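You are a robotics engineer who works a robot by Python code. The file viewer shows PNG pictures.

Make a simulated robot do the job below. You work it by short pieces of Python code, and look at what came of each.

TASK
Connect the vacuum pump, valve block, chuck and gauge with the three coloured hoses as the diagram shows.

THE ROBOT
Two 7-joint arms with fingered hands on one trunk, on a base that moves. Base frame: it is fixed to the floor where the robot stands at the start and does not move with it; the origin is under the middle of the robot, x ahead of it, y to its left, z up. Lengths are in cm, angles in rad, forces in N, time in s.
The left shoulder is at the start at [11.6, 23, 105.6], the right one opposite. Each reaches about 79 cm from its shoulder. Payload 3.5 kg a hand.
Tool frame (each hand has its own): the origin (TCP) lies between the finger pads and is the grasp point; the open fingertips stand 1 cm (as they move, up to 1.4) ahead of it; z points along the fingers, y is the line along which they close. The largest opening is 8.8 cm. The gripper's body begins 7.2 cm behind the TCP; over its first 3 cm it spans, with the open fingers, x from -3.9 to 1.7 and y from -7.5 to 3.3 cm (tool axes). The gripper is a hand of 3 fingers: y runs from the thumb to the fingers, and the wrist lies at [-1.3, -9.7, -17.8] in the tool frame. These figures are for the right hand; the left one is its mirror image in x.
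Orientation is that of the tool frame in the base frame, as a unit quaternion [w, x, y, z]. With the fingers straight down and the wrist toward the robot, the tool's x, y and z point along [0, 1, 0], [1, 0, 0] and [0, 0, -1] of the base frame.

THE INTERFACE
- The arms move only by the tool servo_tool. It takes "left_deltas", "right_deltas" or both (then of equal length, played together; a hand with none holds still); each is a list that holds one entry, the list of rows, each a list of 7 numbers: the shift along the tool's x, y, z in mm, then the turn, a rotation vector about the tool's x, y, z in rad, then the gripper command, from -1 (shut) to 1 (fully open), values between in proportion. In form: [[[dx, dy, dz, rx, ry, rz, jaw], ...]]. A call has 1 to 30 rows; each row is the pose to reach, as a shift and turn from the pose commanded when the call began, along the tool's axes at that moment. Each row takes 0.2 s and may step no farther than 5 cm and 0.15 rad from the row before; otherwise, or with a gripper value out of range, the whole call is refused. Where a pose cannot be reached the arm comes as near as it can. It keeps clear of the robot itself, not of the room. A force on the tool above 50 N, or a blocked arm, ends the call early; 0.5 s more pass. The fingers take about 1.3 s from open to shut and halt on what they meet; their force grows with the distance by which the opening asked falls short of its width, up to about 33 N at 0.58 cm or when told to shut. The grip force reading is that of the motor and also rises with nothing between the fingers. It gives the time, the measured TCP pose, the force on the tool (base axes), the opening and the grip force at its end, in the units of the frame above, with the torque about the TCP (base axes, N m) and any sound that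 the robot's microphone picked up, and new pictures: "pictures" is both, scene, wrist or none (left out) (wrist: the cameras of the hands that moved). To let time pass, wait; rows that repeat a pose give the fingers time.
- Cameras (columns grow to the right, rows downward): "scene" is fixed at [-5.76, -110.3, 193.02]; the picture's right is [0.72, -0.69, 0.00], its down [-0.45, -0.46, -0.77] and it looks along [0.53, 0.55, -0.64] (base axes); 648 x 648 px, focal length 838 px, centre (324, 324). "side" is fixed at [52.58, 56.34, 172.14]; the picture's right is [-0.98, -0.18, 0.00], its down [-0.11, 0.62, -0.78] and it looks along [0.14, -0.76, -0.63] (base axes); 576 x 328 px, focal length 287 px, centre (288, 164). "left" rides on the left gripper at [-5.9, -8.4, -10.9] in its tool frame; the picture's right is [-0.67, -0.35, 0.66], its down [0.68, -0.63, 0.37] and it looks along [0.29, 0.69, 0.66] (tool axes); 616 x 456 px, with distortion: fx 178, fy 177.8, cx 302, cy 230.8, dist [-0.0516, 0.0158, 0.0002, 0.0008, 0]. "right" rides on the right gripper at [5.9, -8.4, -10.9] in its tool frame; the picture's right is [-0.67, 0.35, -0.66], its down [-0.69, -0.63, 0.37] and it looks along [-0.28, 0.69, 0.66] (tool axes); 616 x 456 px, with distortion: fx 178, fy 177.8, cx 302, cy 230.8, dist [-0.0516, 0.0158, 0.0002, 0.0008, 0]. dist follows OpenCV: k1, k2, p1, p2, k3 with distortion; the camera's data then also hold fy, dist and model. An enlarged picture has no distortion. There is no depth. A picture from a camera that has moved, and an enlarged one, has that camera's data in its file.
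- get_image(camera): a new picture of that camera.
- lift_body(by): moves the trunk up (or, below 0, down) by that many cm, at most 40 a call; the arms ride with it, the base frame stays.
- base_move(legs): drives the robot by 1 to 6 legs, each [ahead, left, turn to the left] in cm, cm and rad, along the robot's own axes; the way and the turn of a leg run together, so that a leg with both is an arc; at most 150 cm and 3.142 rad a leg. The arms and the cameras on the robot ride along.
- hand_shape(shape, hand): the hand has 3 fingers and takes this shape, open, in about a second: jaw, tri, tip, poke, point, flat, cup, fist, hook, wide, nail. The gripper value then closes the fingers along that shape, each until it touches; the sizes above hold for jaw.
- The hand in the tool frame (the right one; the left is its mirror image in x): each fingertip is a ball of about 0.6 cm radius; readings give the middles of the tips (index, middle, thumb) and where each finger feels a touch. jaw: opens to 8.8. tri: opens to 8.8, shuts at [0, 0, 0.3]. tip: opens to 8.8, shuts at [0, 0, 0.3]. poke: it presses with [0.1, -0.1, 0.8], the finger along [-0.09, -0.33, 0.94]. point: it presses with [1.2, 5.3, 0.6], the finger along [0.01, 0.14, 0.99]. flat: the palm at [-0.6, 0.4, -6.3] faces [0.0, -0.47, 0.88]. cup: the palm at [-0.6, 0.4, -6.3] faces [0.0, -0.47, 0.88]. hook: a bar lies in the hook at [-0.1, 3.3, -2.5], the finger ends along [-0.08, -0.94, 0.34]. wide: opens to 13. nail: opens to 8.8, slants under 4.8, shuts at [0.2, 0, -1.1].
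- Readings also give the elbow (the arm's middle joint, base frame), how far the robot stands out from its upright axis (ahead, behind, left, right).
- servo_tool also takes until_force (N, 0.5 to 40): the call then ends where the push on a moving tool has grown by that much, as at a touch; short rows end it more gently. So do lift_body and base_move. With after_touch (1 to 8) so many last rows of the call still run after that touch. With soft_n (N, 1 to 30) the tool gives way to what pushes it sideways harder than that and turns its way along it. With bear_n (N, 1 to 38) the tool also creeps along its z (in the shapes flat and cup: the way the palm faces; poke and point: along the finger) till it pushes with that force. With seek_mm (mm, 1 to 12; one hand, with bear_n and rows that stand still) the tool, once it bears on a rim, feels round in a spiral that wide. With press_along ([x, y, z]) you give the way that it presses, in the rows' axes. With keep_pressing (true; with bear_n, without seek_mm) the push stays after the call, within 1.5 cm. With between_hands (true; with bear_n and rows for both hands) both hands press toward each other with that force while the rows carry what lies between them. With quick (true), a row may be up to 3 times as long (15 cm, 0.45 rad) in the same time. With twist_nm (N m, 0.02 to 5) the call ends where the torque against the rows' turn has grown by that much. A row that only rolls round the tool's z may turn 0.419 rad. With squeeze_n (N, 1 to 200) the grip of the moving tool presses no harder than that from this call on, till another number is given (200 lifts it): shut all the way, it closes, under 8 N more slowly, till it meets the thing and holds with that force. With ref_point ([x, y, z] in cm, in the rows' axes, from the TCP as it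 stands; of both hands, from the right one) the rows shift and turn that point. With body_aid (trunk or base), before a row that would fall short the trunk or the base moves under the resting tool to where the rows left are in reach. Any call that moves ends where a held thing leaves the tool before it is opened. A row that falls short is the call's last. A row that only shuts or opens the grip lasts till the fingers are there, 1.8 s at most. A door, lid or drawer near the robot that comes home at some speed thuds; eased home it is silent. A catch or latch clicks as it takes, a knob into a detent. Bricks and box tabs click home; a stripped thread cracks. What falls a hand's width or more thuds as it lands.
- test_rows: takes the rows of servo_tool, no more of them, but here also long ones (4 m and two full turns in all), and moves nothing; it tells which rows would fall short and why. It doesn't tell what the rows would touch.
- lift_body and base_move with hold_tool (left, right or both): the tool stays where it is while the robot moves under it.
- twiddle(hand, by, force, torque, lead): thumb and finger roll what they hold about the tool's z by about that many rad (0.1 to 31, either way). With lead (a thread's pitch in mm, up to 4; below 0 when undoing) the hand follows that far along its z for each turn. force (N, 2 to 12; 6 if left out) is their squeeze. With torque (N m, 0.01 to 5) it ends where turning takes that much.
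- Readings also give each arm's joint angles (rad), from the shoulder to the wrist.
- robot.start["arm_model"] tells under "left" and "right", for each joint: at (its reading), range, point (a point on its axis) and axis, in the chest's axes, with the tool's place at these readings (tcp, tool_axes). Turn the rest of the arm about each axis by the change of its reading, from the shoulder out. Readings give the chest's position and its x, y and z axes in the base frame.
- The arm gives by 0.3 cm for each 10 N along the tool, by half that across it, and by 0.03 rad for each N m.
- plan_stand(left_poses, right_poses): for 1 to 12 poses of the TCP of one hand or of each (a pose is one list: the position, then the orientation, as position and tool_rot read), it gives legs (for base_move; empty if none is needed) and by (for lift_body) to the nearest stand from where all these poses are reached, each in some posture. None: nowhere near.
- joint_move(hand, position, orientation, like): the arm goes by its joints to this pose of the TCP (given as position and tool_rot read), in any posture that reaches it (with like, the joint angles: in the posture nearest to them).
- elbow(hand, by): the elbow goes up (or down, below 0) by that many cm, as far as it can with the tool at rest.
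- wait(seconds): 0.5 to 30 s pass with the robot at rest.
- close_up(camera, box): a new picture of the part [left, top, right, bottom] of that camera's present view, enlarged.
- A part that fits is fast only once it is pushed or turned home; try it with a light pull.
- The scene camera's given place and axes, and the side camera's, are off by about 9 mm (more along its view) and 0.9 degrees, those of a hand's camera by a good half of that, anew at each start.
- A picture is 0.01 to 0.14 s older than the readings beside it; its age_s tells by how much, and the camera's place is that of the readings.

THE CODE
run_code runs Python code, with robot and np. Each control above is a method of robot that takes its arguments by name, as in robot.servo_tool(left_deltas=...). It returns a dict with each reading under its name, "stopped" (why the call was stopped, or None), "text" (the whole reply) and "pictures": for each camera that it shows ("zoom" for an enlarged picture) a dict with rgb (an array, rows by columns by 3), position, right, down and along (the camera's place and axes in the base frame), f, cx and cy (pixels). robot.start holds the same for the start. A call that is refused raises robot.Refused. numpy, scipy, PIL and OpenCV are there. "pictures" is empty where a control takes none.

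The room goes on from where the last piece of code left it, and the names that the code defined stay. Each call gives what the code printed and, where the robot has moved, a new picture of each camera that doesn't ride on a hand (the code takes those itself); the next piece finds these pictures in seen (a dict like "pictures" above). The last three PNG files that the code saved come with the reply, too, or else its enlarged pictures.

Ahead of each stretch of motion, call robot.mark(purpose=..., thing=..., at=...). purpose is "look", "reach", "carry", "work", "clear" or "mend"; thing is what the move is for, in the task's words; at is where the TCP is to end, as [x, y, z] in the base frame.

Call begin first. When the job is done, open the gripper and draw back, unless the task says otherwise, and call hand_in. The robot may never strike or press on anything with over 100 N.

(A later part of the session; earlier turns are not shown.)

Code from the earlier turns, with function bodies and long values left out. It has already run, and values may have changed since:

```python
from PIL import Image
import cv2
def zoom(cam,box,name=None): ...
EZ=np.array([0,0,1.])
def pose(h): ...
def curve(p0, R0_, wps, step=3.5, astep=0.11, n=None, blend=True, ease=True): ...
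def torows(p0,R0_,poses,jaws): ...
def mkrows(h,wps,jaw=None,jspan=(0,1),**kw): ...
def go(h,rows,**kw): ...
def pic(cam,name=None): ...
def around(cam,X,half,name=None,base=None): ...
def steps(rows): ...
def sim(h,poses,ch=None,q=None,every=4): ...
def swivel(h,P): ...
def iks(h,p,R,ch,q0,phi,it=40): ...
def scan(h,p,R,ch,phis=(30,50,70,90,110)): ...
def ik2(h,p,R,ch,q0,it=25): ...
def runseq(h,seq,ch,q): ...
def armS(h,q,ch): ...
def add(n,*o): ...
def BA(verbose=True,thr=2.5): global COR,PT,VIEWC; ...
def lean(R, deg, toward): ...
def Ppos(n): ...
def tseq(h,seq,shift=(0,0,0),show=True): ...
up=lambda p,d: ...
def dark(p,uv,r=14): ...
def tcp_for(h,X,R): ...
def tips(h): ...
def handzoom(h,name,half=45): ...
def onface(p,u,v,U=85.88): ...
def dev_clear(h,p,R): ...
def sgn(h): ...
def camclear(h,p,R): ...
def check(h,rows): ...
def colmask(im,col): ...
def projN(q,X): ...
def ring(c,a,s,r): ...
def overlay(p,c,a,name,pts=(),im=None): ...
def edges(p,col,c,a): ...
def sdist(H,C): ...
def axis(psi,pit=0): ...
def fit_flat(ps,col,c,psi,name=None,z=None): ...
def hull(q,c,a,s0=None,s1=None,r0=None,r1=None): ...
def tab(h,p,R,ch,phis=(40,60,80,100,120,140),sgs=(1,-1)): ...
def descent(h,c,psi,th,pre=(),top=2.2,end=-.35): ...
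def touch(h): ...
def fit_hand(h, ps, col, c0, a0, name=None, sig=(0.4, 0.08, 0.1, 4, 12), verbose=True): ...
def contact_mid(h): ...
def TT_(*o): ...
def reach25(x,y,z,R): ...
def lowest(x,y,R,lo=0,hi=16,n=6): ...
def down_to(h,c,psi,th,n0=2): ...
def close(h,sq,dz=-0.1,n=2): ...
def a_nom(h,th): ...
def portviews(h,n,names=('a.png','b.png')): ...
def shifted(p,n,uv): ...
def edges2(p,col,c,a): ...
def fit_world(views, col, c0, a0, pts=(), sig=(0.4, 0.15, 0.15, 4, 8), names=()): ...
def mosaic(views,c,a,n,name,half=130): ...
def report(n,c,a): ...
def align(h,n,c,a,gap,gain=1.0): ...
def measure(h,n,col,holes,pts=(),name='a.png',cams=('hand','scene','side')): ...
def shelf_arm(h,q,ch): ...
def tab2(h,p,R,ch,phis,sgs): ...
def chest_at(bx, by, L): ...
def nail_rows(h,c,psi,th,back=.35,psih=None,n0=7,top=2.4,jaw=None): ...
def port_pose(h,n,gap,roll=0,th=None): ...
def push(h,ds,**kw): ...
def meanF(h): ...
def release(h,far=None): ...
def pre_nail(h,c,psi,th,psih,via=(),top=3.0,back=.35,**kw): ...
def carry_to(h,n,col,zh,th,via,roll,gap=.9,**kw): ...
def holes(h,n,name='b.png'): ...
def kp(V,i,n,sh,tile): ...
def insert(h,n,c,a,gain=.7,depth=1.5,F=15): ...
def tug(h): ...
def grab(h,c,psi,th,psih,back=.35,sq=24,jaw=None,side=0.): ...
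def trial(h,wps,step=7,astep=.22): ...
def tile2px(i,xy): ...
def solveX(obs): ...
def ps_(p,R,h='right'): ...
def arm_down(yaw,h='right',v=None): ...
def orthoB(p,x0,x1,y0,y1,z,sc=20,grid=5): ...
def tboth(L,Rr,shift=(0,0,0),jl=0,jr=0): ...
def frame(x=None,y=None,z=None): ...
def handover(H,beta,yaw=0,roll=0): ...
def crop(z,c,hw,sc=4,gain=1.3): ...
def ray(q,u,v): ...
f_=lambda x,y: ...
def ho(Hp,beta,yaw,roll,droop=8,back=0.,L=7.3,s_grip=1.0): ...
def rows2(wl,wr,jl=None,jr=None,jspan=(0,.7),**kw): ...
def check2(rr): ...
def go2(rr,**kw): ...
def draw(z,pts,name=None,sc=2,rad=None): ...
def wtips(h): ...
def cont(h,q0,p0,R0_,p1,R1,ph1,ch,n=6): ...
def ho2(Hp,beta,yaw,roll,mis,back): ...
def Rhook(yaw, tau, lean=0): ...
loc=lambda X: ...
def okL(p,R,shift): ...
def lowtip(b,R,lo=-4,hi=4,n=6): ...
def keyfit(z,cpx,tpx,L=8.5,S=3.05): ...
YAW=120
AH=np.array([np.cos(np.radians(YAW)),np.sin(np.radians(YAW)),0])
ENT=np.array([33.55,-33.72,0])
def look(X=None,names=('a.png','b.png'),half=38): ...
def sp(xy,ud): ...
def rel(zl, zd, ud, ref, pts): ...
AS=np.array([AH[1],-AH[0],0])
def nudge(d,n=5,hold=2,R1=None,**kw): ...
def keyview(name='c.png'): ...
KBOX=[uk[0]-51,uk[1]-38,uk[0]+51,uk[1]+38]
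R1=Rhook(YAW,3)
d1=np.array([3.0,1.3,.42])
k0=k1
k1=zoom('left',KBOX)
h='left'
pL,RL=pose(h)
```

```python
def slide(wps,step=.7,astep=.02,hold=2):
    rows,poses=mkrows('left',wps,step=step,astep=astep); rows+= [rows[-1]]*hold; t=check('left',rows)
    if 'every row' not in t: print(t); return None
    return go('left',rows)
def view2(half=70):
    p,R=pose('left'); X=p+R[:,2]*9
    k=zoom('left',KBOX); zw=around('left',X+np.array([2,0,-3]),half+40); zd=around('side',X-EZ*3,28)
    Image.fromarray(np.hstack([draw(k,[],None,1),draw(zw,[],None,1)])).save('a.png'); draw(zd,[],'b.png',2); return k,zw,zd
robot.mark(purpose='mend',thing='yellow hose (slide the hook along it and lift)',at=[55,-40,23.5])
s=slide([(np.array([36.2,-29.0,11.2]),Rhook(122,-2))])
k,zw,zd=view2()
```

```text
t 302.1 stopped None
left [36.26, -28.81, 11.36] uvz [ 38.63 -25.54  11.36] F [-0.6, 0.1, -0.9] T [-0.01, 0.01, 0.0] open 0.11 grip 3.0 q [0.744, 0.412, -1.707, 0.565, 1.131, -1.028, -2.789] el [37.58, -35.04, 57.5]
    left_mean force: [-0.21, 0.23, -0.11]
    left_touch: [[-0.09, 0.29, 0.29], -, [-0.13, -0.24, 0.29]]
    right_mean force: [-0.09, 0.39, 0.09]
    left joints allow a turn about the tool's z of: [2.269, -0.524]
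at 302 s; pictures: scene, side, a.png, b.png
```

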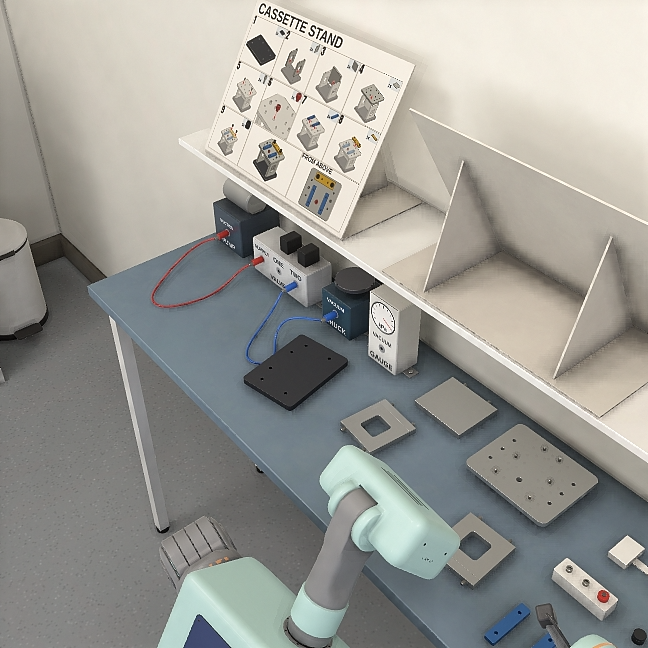

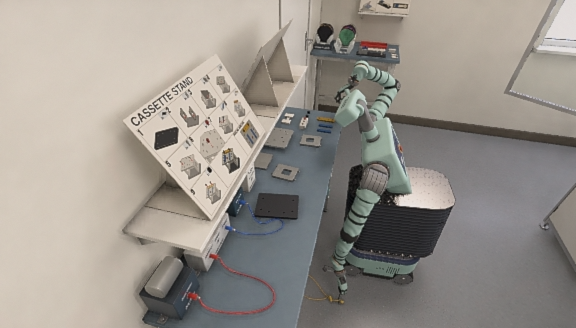

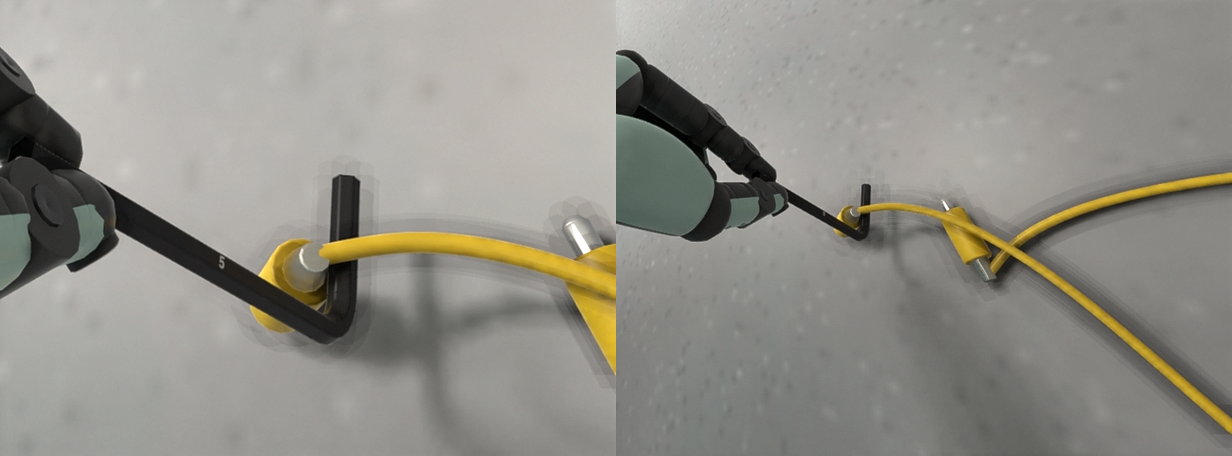

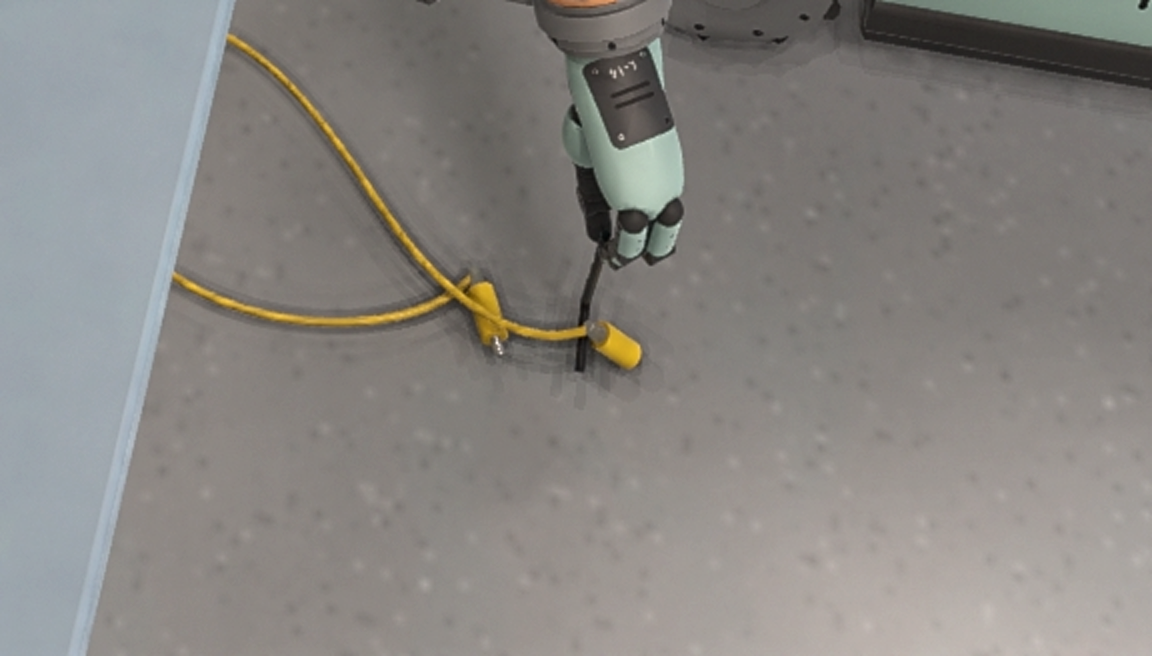

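```python
s=slide([(np.array([31,-27.3,11.2]),Rhook(122,-2)),(np.array([25.5,-26.2,11.0]),Rhook(122,-2))],step=.9)
k,zw,zd=view2()
```

```text
t 305.6 stopped None
left [25.42, -26.38, 10.93] uvz [ 27.62 -24.06  10.93] F [-0.7, 0.3, -0.6] T [-0.01, -0.02, 0.0] open 0.11 grip 3.1 q [0.578, 0.421, -1.77, 0.572, 0.944, -0.906, -2.63] el [32.22, -34.02, 56.78]
    left_mean force: [0.09, 0.26, -0.2]
    left_touch: [[-0.06, 0.29, 0.18], -, [-0.13, -0.25, 0.34]]
    right_mean force: [-0.16, -0.23, 0.06]
    left joints allow a turn about the tool's z of: [1.222, -0.873]
at 306 s; pictures: scene, side, a.png, b.png
```

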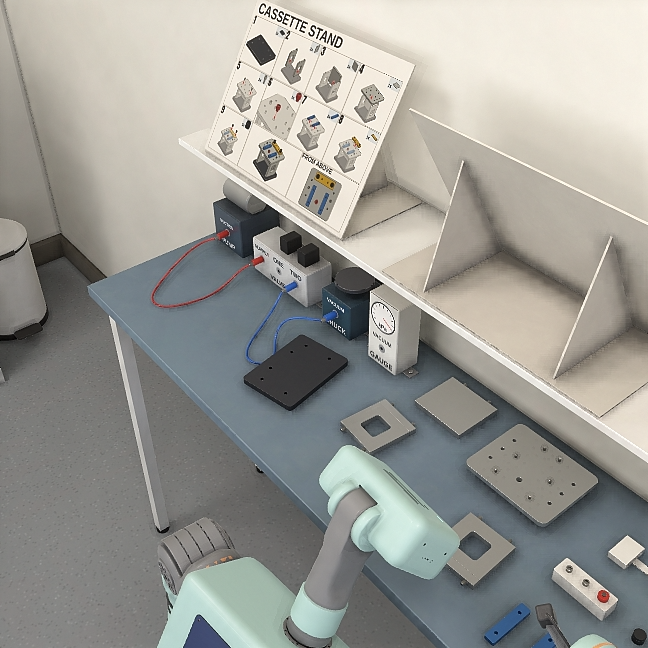

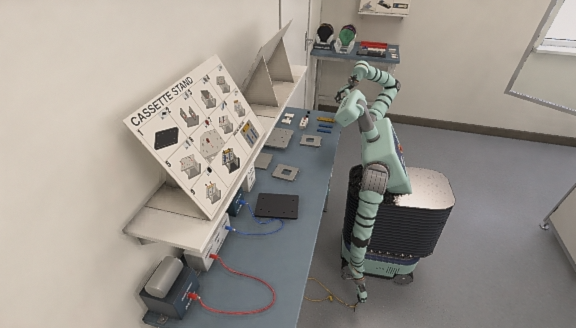

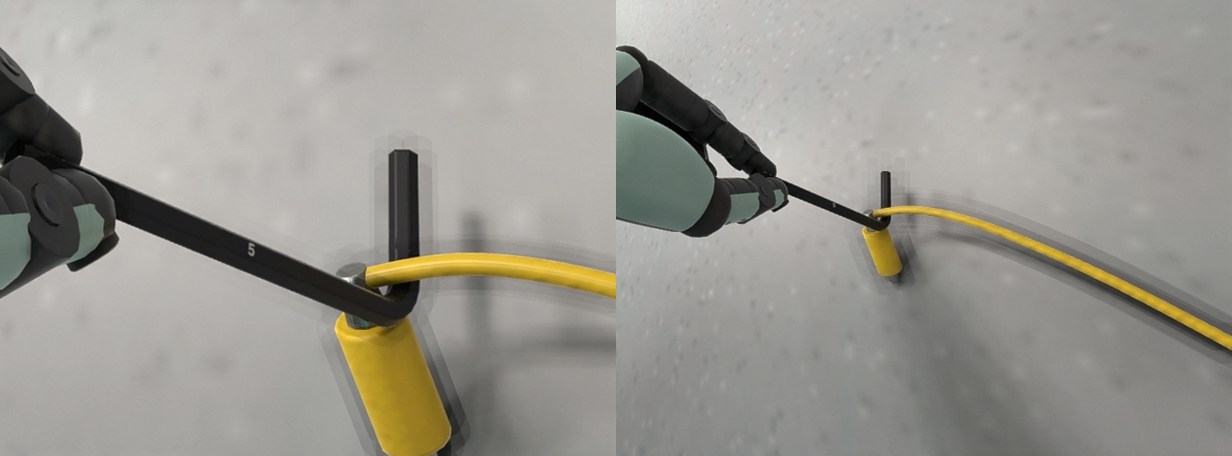

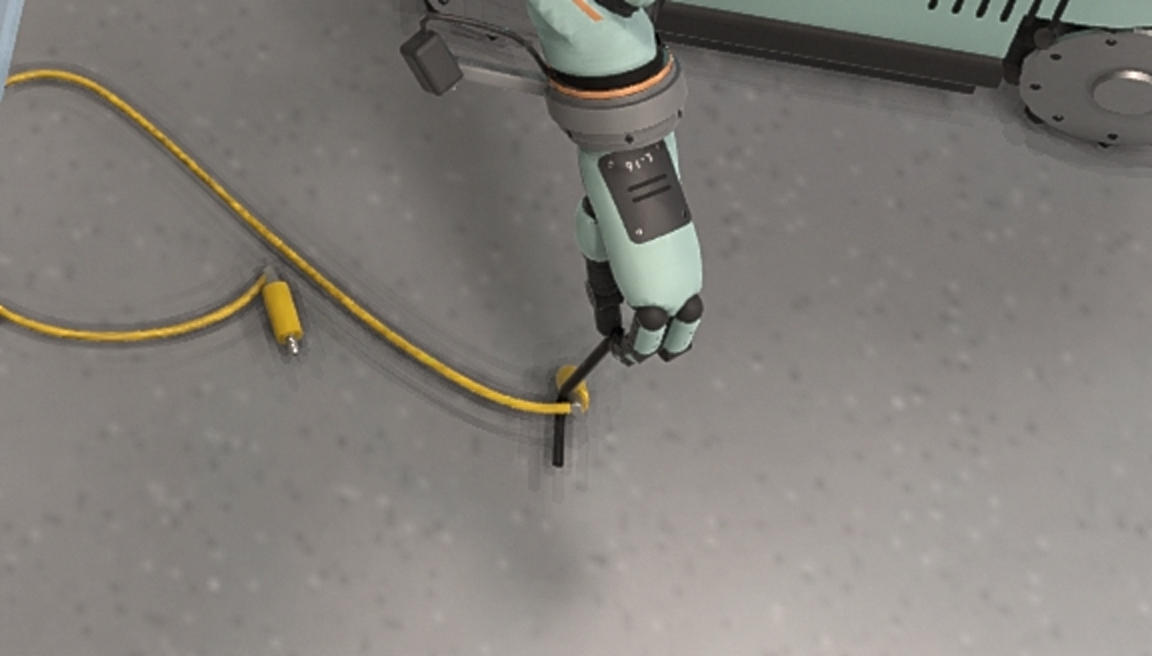

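```python
zw2=around('left',np.array([42,-33,0.]),150)
Image.fromarray(np.hstack([orthoB(zd,18,62,-48,-20,.25),orthoB(pic('left'),18,62,-48,-20,.25)])).save('a.png')
C,Tp=keyfit(k,(398,305),(403,152))
```

```text
corner [ 26.43 -26.52   2.24] [-0.82 -0.97  8.65] tip [ 26.69 -23.48   2.11] [-2.65  1.46  8.86] legs angle 92 leg [ 0.09  1.   -0.04]
at 306 s; pictures: a.png
```

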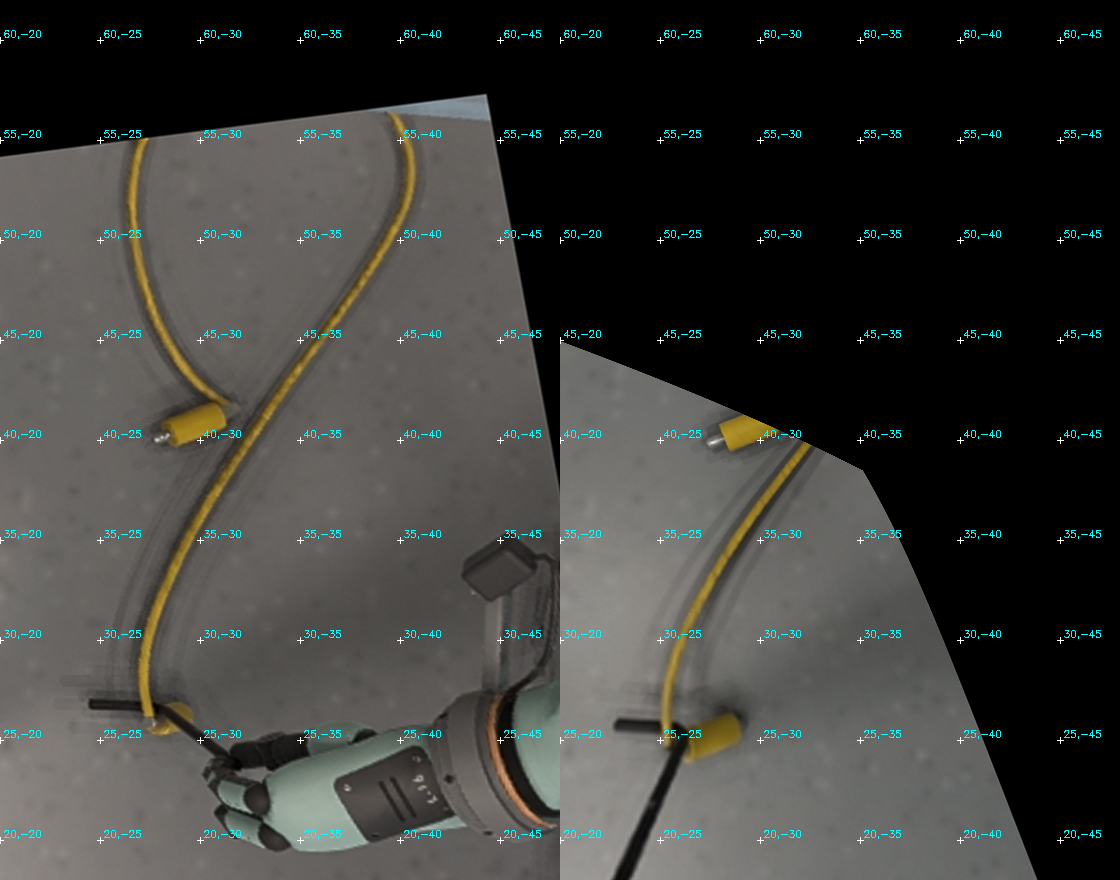

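```python
s=slide([(np.array([27.3,-26.0,10.1]),Rhook(122,0)),(np.array([30.8,-25.9,9.6]),Rhook(122,1))],step=.6)
k,zw,zd=view2()
```

```text
t 308.7 stopped None
left [30.76, -25.85, 9.65] uvz [ 32.9  -23.07   9.65] F [-0.2, -0.4, -0.8] T [-0.02, -0.03, 0.02] open 0.11 grip 2.9 q [0.616, 0.283, -1.723, 0.213, 1.127, -0.726, -3.011] el [33.14, -37.82, 56.32]
    left_mean force: [-0.06, 0.26, -0.64]
    left_touch: [[-0.07, 0.28, 0.3], -, [-0.06, -0.19, 0.37]]
    right_mean force: [0.25, 0.33, 0.49]
    left joints allow a turn about the tool's z of: [0.698, 0.0]
at 309 s; pictures: scene, side, a.png, b.png
```

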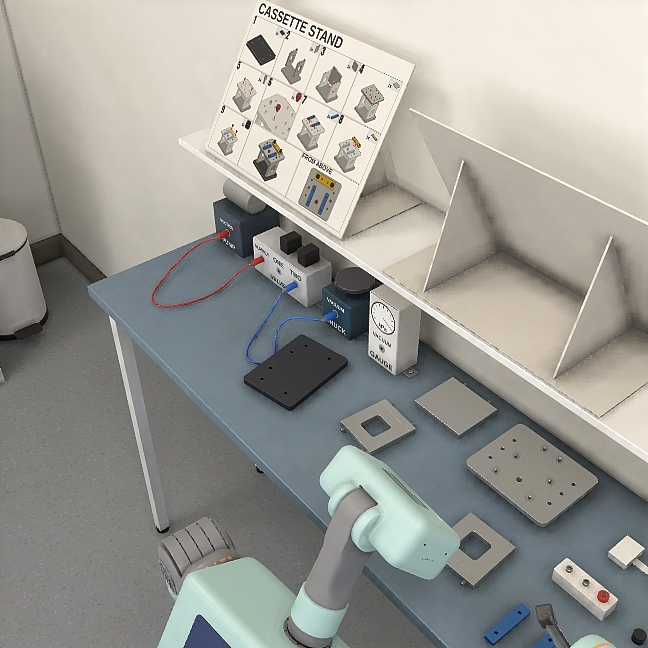

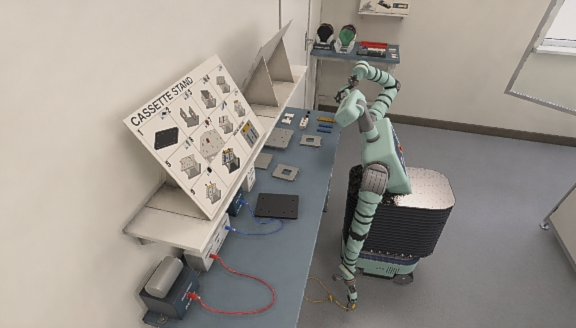

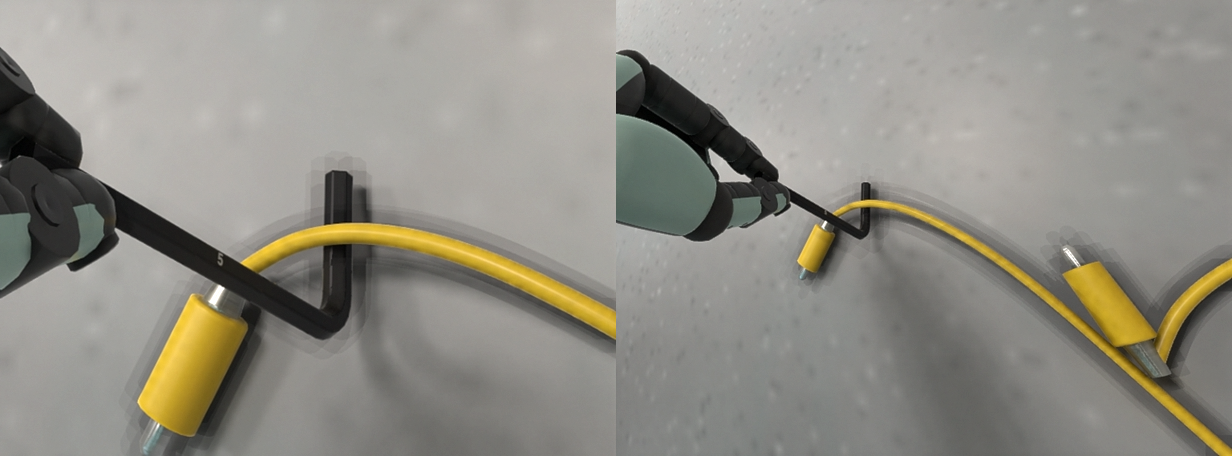

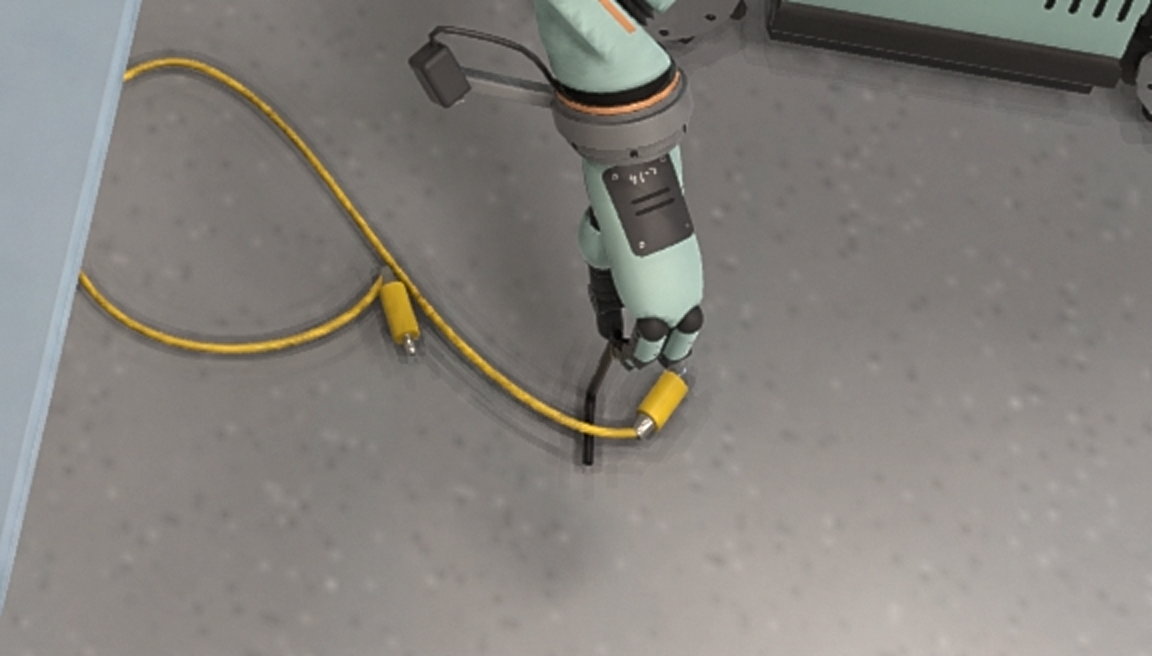

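```python
s=slide([(np.array([33,-25.9,10.0]),Rhook(124,2)),(np.array([35.8,-26.2,10.7]),Rhook(124,2))],step=.6)
k,zw,zd=view2()
```

```text
t 311.9 stopped None
left [35.88, -26.15, 10.6] uvz [ 38.02 -22.92  10.6 ] F [-0.2, -1.0, -0.5] T [-0.01, 0.01, 0.03] open 0.11 grip 2.8 q [0.716, 0.454, -1.695, 0.524, 1.126, -0.86, -2.889] el [36.88, -33.51, 57.6]
    left_mean force: [-0.03, 0.07, -0.29]
    left_touch: [[-0.04, 0.3, 0.36], -, [-0.05, -0.22, 0.25]]
    right_mean force: [0.04, -0.07, -0.24]
    left joints allow a turn about the tool's z of: [1.571, -0.175]
at 312 s; pictures: scene, side, a.png, b.png
```

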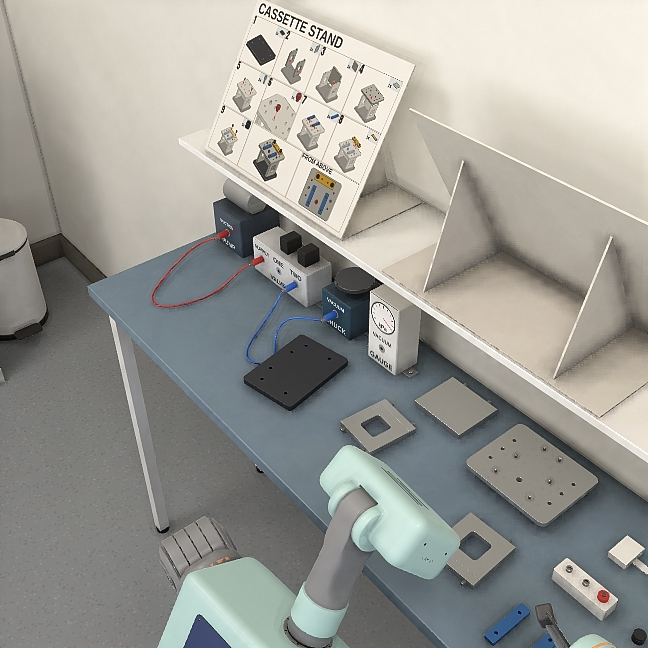

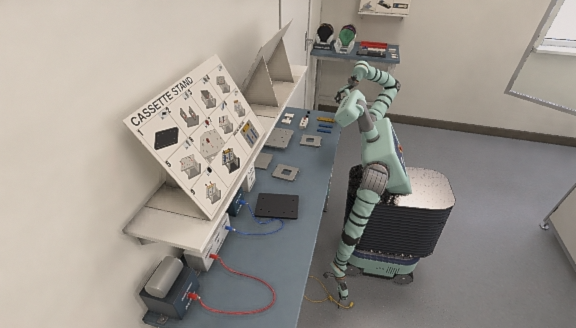

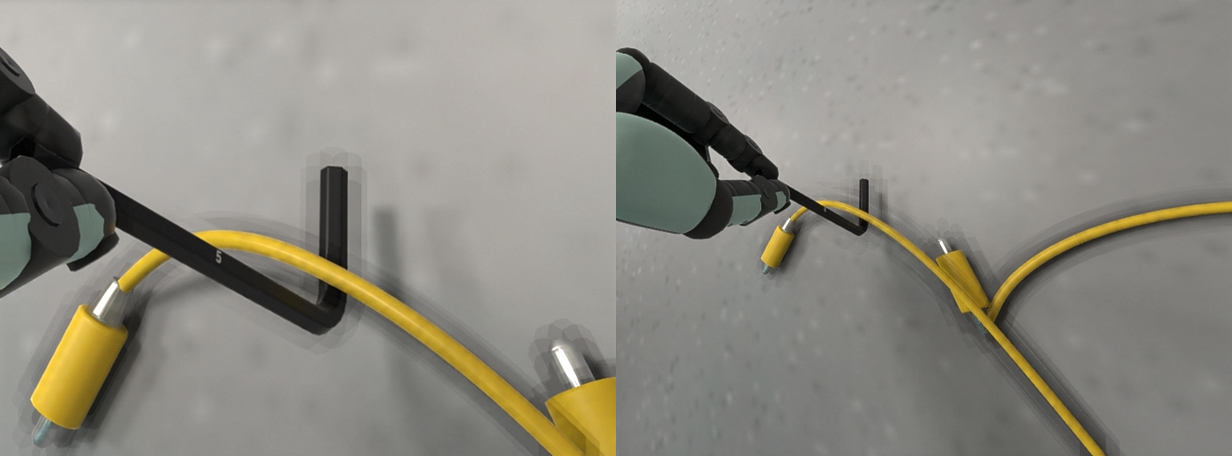

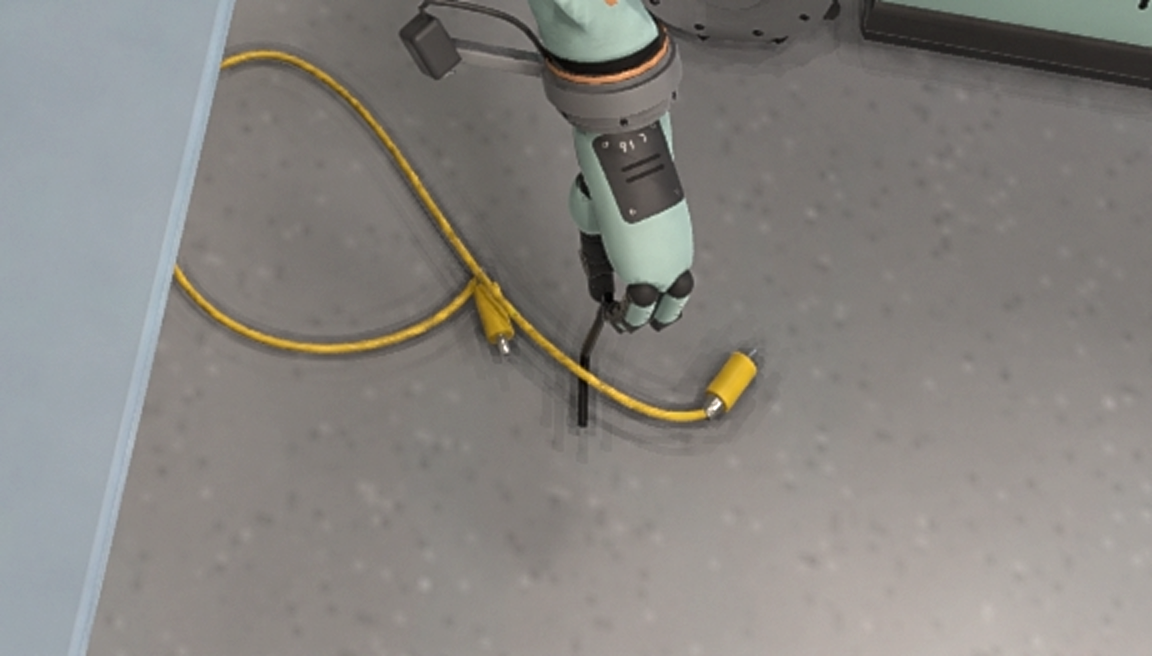

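```python
s=slide([(np.array([41.3,-29.2,12.4]),Rhook(122,1)),(np.array([45.8,-32.4,14.4]),Rhook(120,0))],step=.8)
k,zw,zd=view2(100)
```

```text
t 316.3 stopped None
left [45.74, -32.54, 14.54] uvz [ 48.4  -28.43  14.54] F [-0.1, 0.3, 0.1] T [-0.02, 0.01, -0.01] open 0.11 grip 2.6 q [0.923, 0.492, -1.695, 0.771, 1.244, -1.215, -2.77] el [43.47, -34.18, 59.71]
    left_mean force: [-0.18, 0.18, -0.05]
    left_touch: [[-0.09, 0.22, 0.33], -, [-0.11, -0.15, 0.3]]
    right_mean force: [-0.34, 0.09, -0.11]
    left joints allow a turn about the tool's z of: [3.491, -0.698]
at 317 s; pictures: scene, side, a.png, b.png
```

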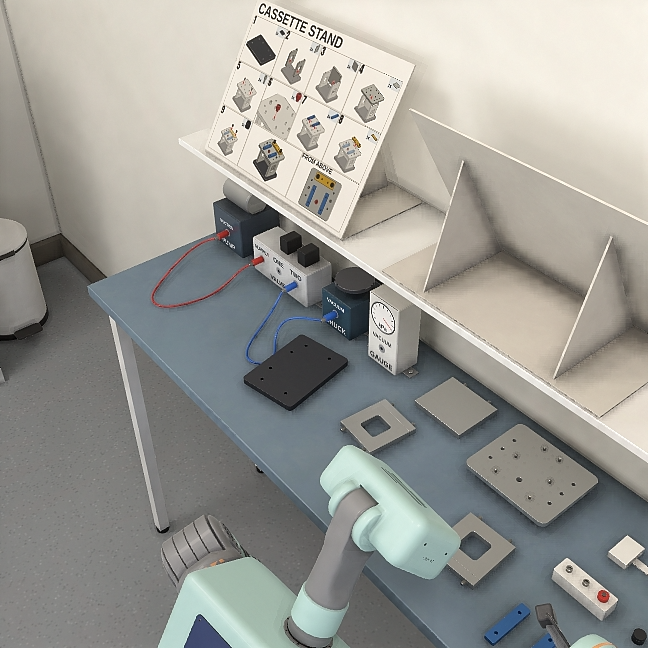

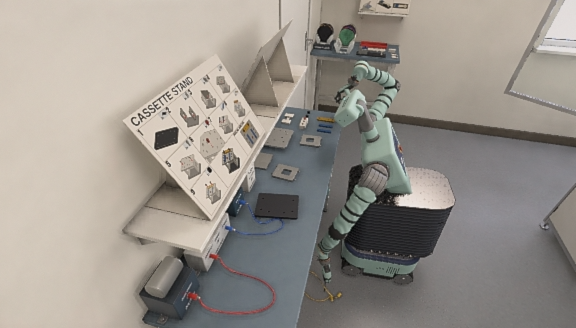

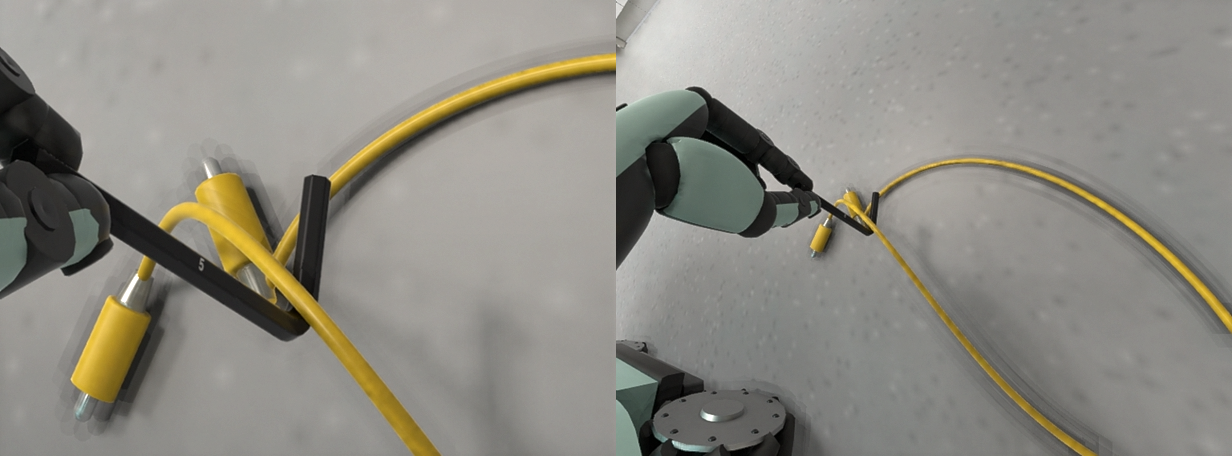

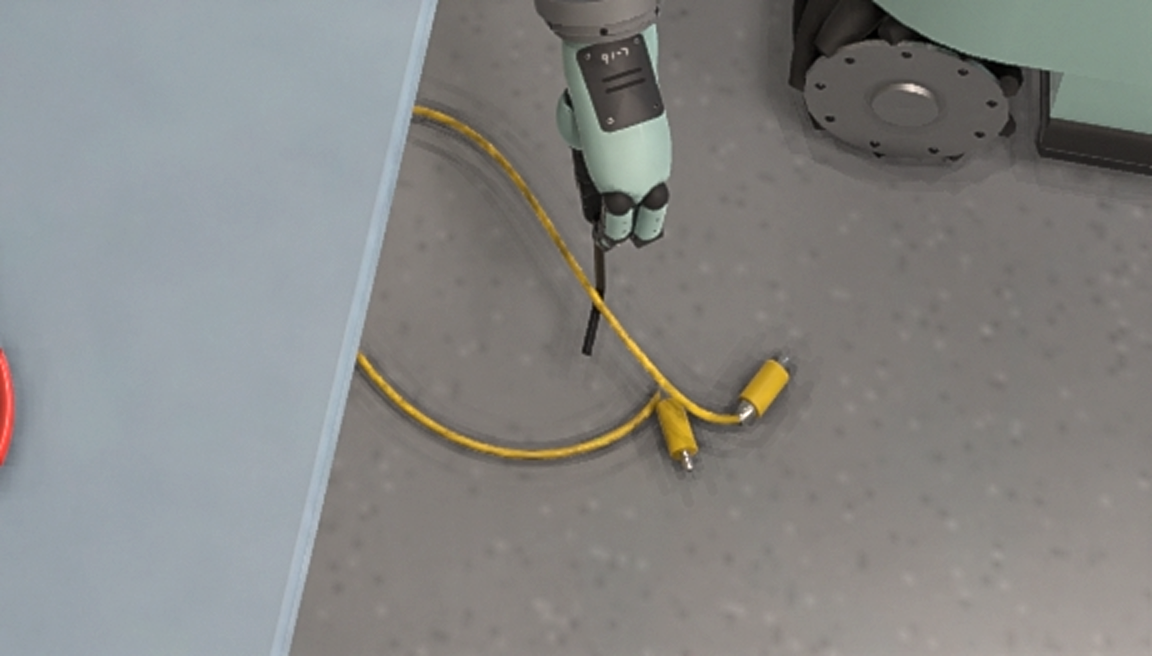

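```python
import inspect,time
pl=pic('left'); ps=pic('side'); psn=pic('scene')
Image.fromarray(orthoB(pl,15,70,-60,-10,0.4,sc=14)).save('a.png')
draw(pl,[],'b.png',2)
Image.fromarray(np.hstack([cv2.resize(ps['rgb'],(1138,648)),psn['rgb']])).save('c.png')
```

```text
at 317 s; pictures: a.png, b.png, c.png
```

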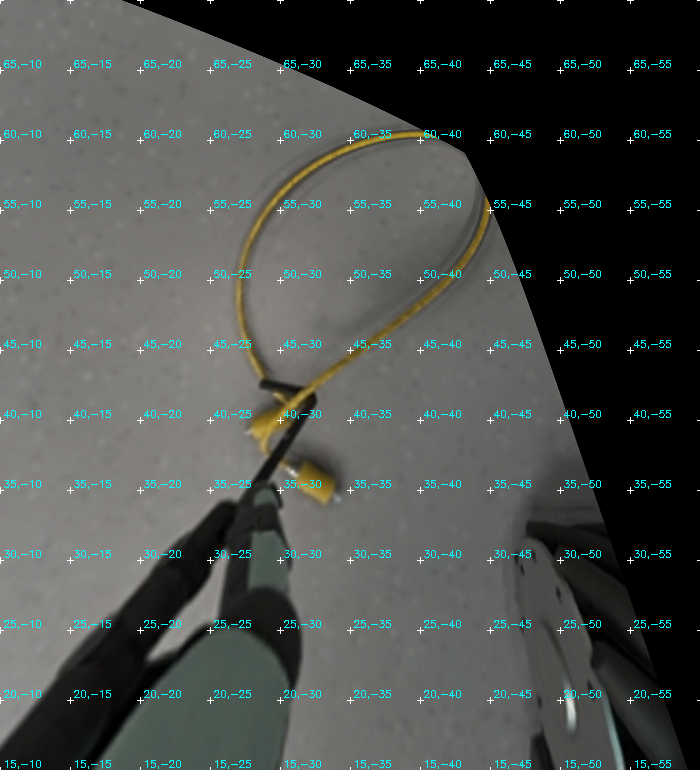

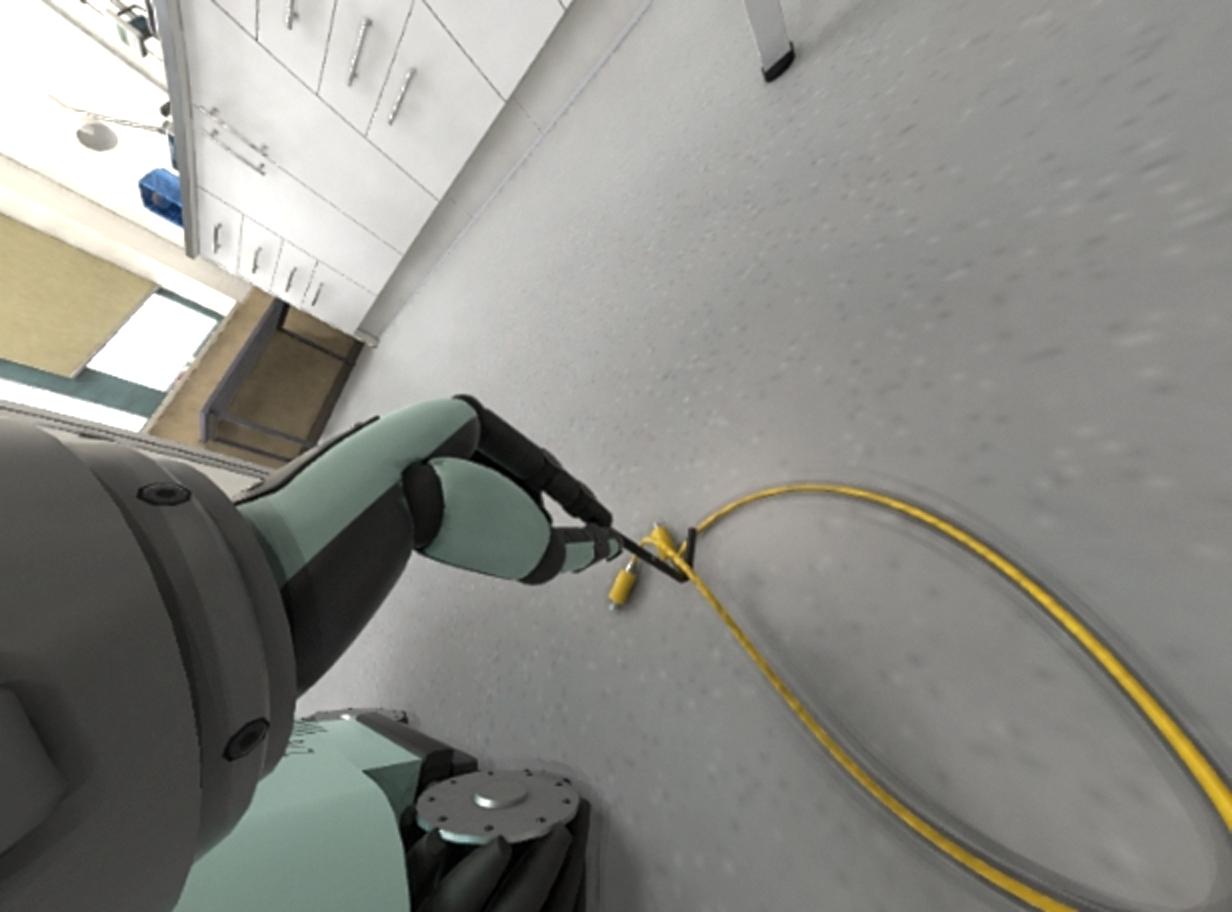

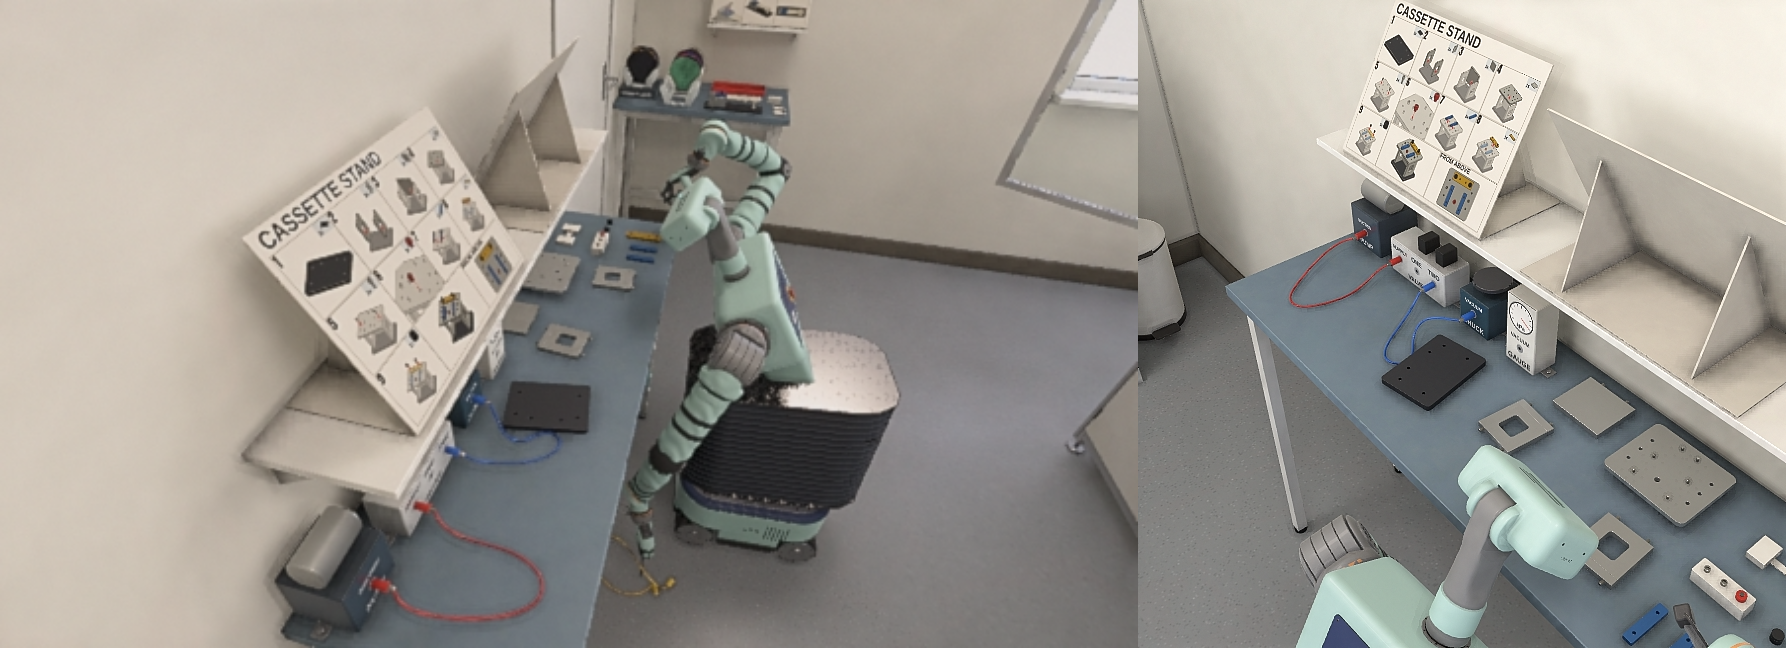

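```python
seq=[('a',np.array([40,-30.5,17.]),Rhook(120,-6)),('b',np.array([29,-27.5,18.]),Rhook(118,-8)),('c',np.array([18,-25.5,17.]),Rhook(115,-8))]
tseq('left',seq)
for x,y in [(16,-25),(18,-25.5),(20,-26),(22,-27),(24,-27.5),(28,-28.5),(32,-30),(36,-31),(39,-32),(42,-33)]:
    best=None
    for z in np.arange(9.6,16,.6):
        t=tseq('left',seq[:2]+[('d',np.array([x,y,z+3]),Rhook(115,0)),('e',np.array([x,y,z]),Rhook(115,0))],show=False)
        if 'every row' in t: best=z;break
    print(x,y,best, '' if best else t[:200])
```

```text
left ['a', 'b', 'c'] -> every row is in reach
16 -25 10.799999999999999 
18 -25.5 10.2 
20 -26 10.2 
22 -27 9.6 
24 -27.5 9.6 
28 -28.5 9.6 
32 -30 9.6 
36 -31 9.6 
39 -32 10.2 
42 -33 10.799999999999999
at 317 s; pictures: scene, side
```

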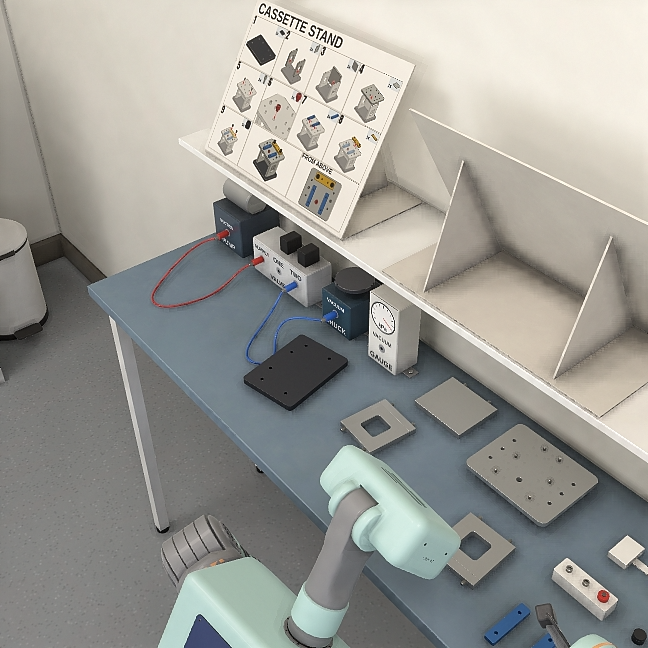

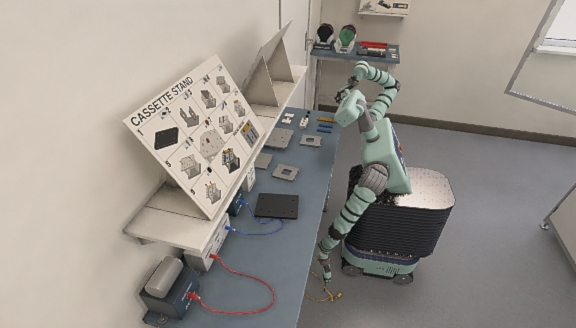

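```python
robot.mark(purpose='mend',thing='yellow hose',at=[29,-27.5,18])
s=slide([(seq[0][1],seq[0][2]),(seq[1][1],seq[1][2])],step=1.0)
k,zw,zd=view2()
pl=pic('left'); Image.fromarray(orthoB(pl,5,65,-55,-10,0.4,sc=14)).save('c.png')
```

```text
t 321.6 stopped None
left [28.97, -27.49, 18.19] uvz [ 31.26 -24.86  18.19] F [0.3, 0.1, -0.7] T [-0.01, 0.0, -0.04] open 0.16 grip 3.3 q [0.75, 0.67, -1.859, 1.192, 1.075, -1.393, -2.29] el [38.67, -27.59, 60.36]
    left_mean force: [0.12, -0.43, -0.61]
    left_touch: [[-0.07, 0.35, 0.29], -, [-0.04, -0.2, 0.31]]
    right_mean force: [-0.05, 0.13, -0.03]
    left joints allow a turn about the tool's z of: [2.269, -4.538]
at 322 s; pictures: scene, side, a.png, b.png, c.png
```

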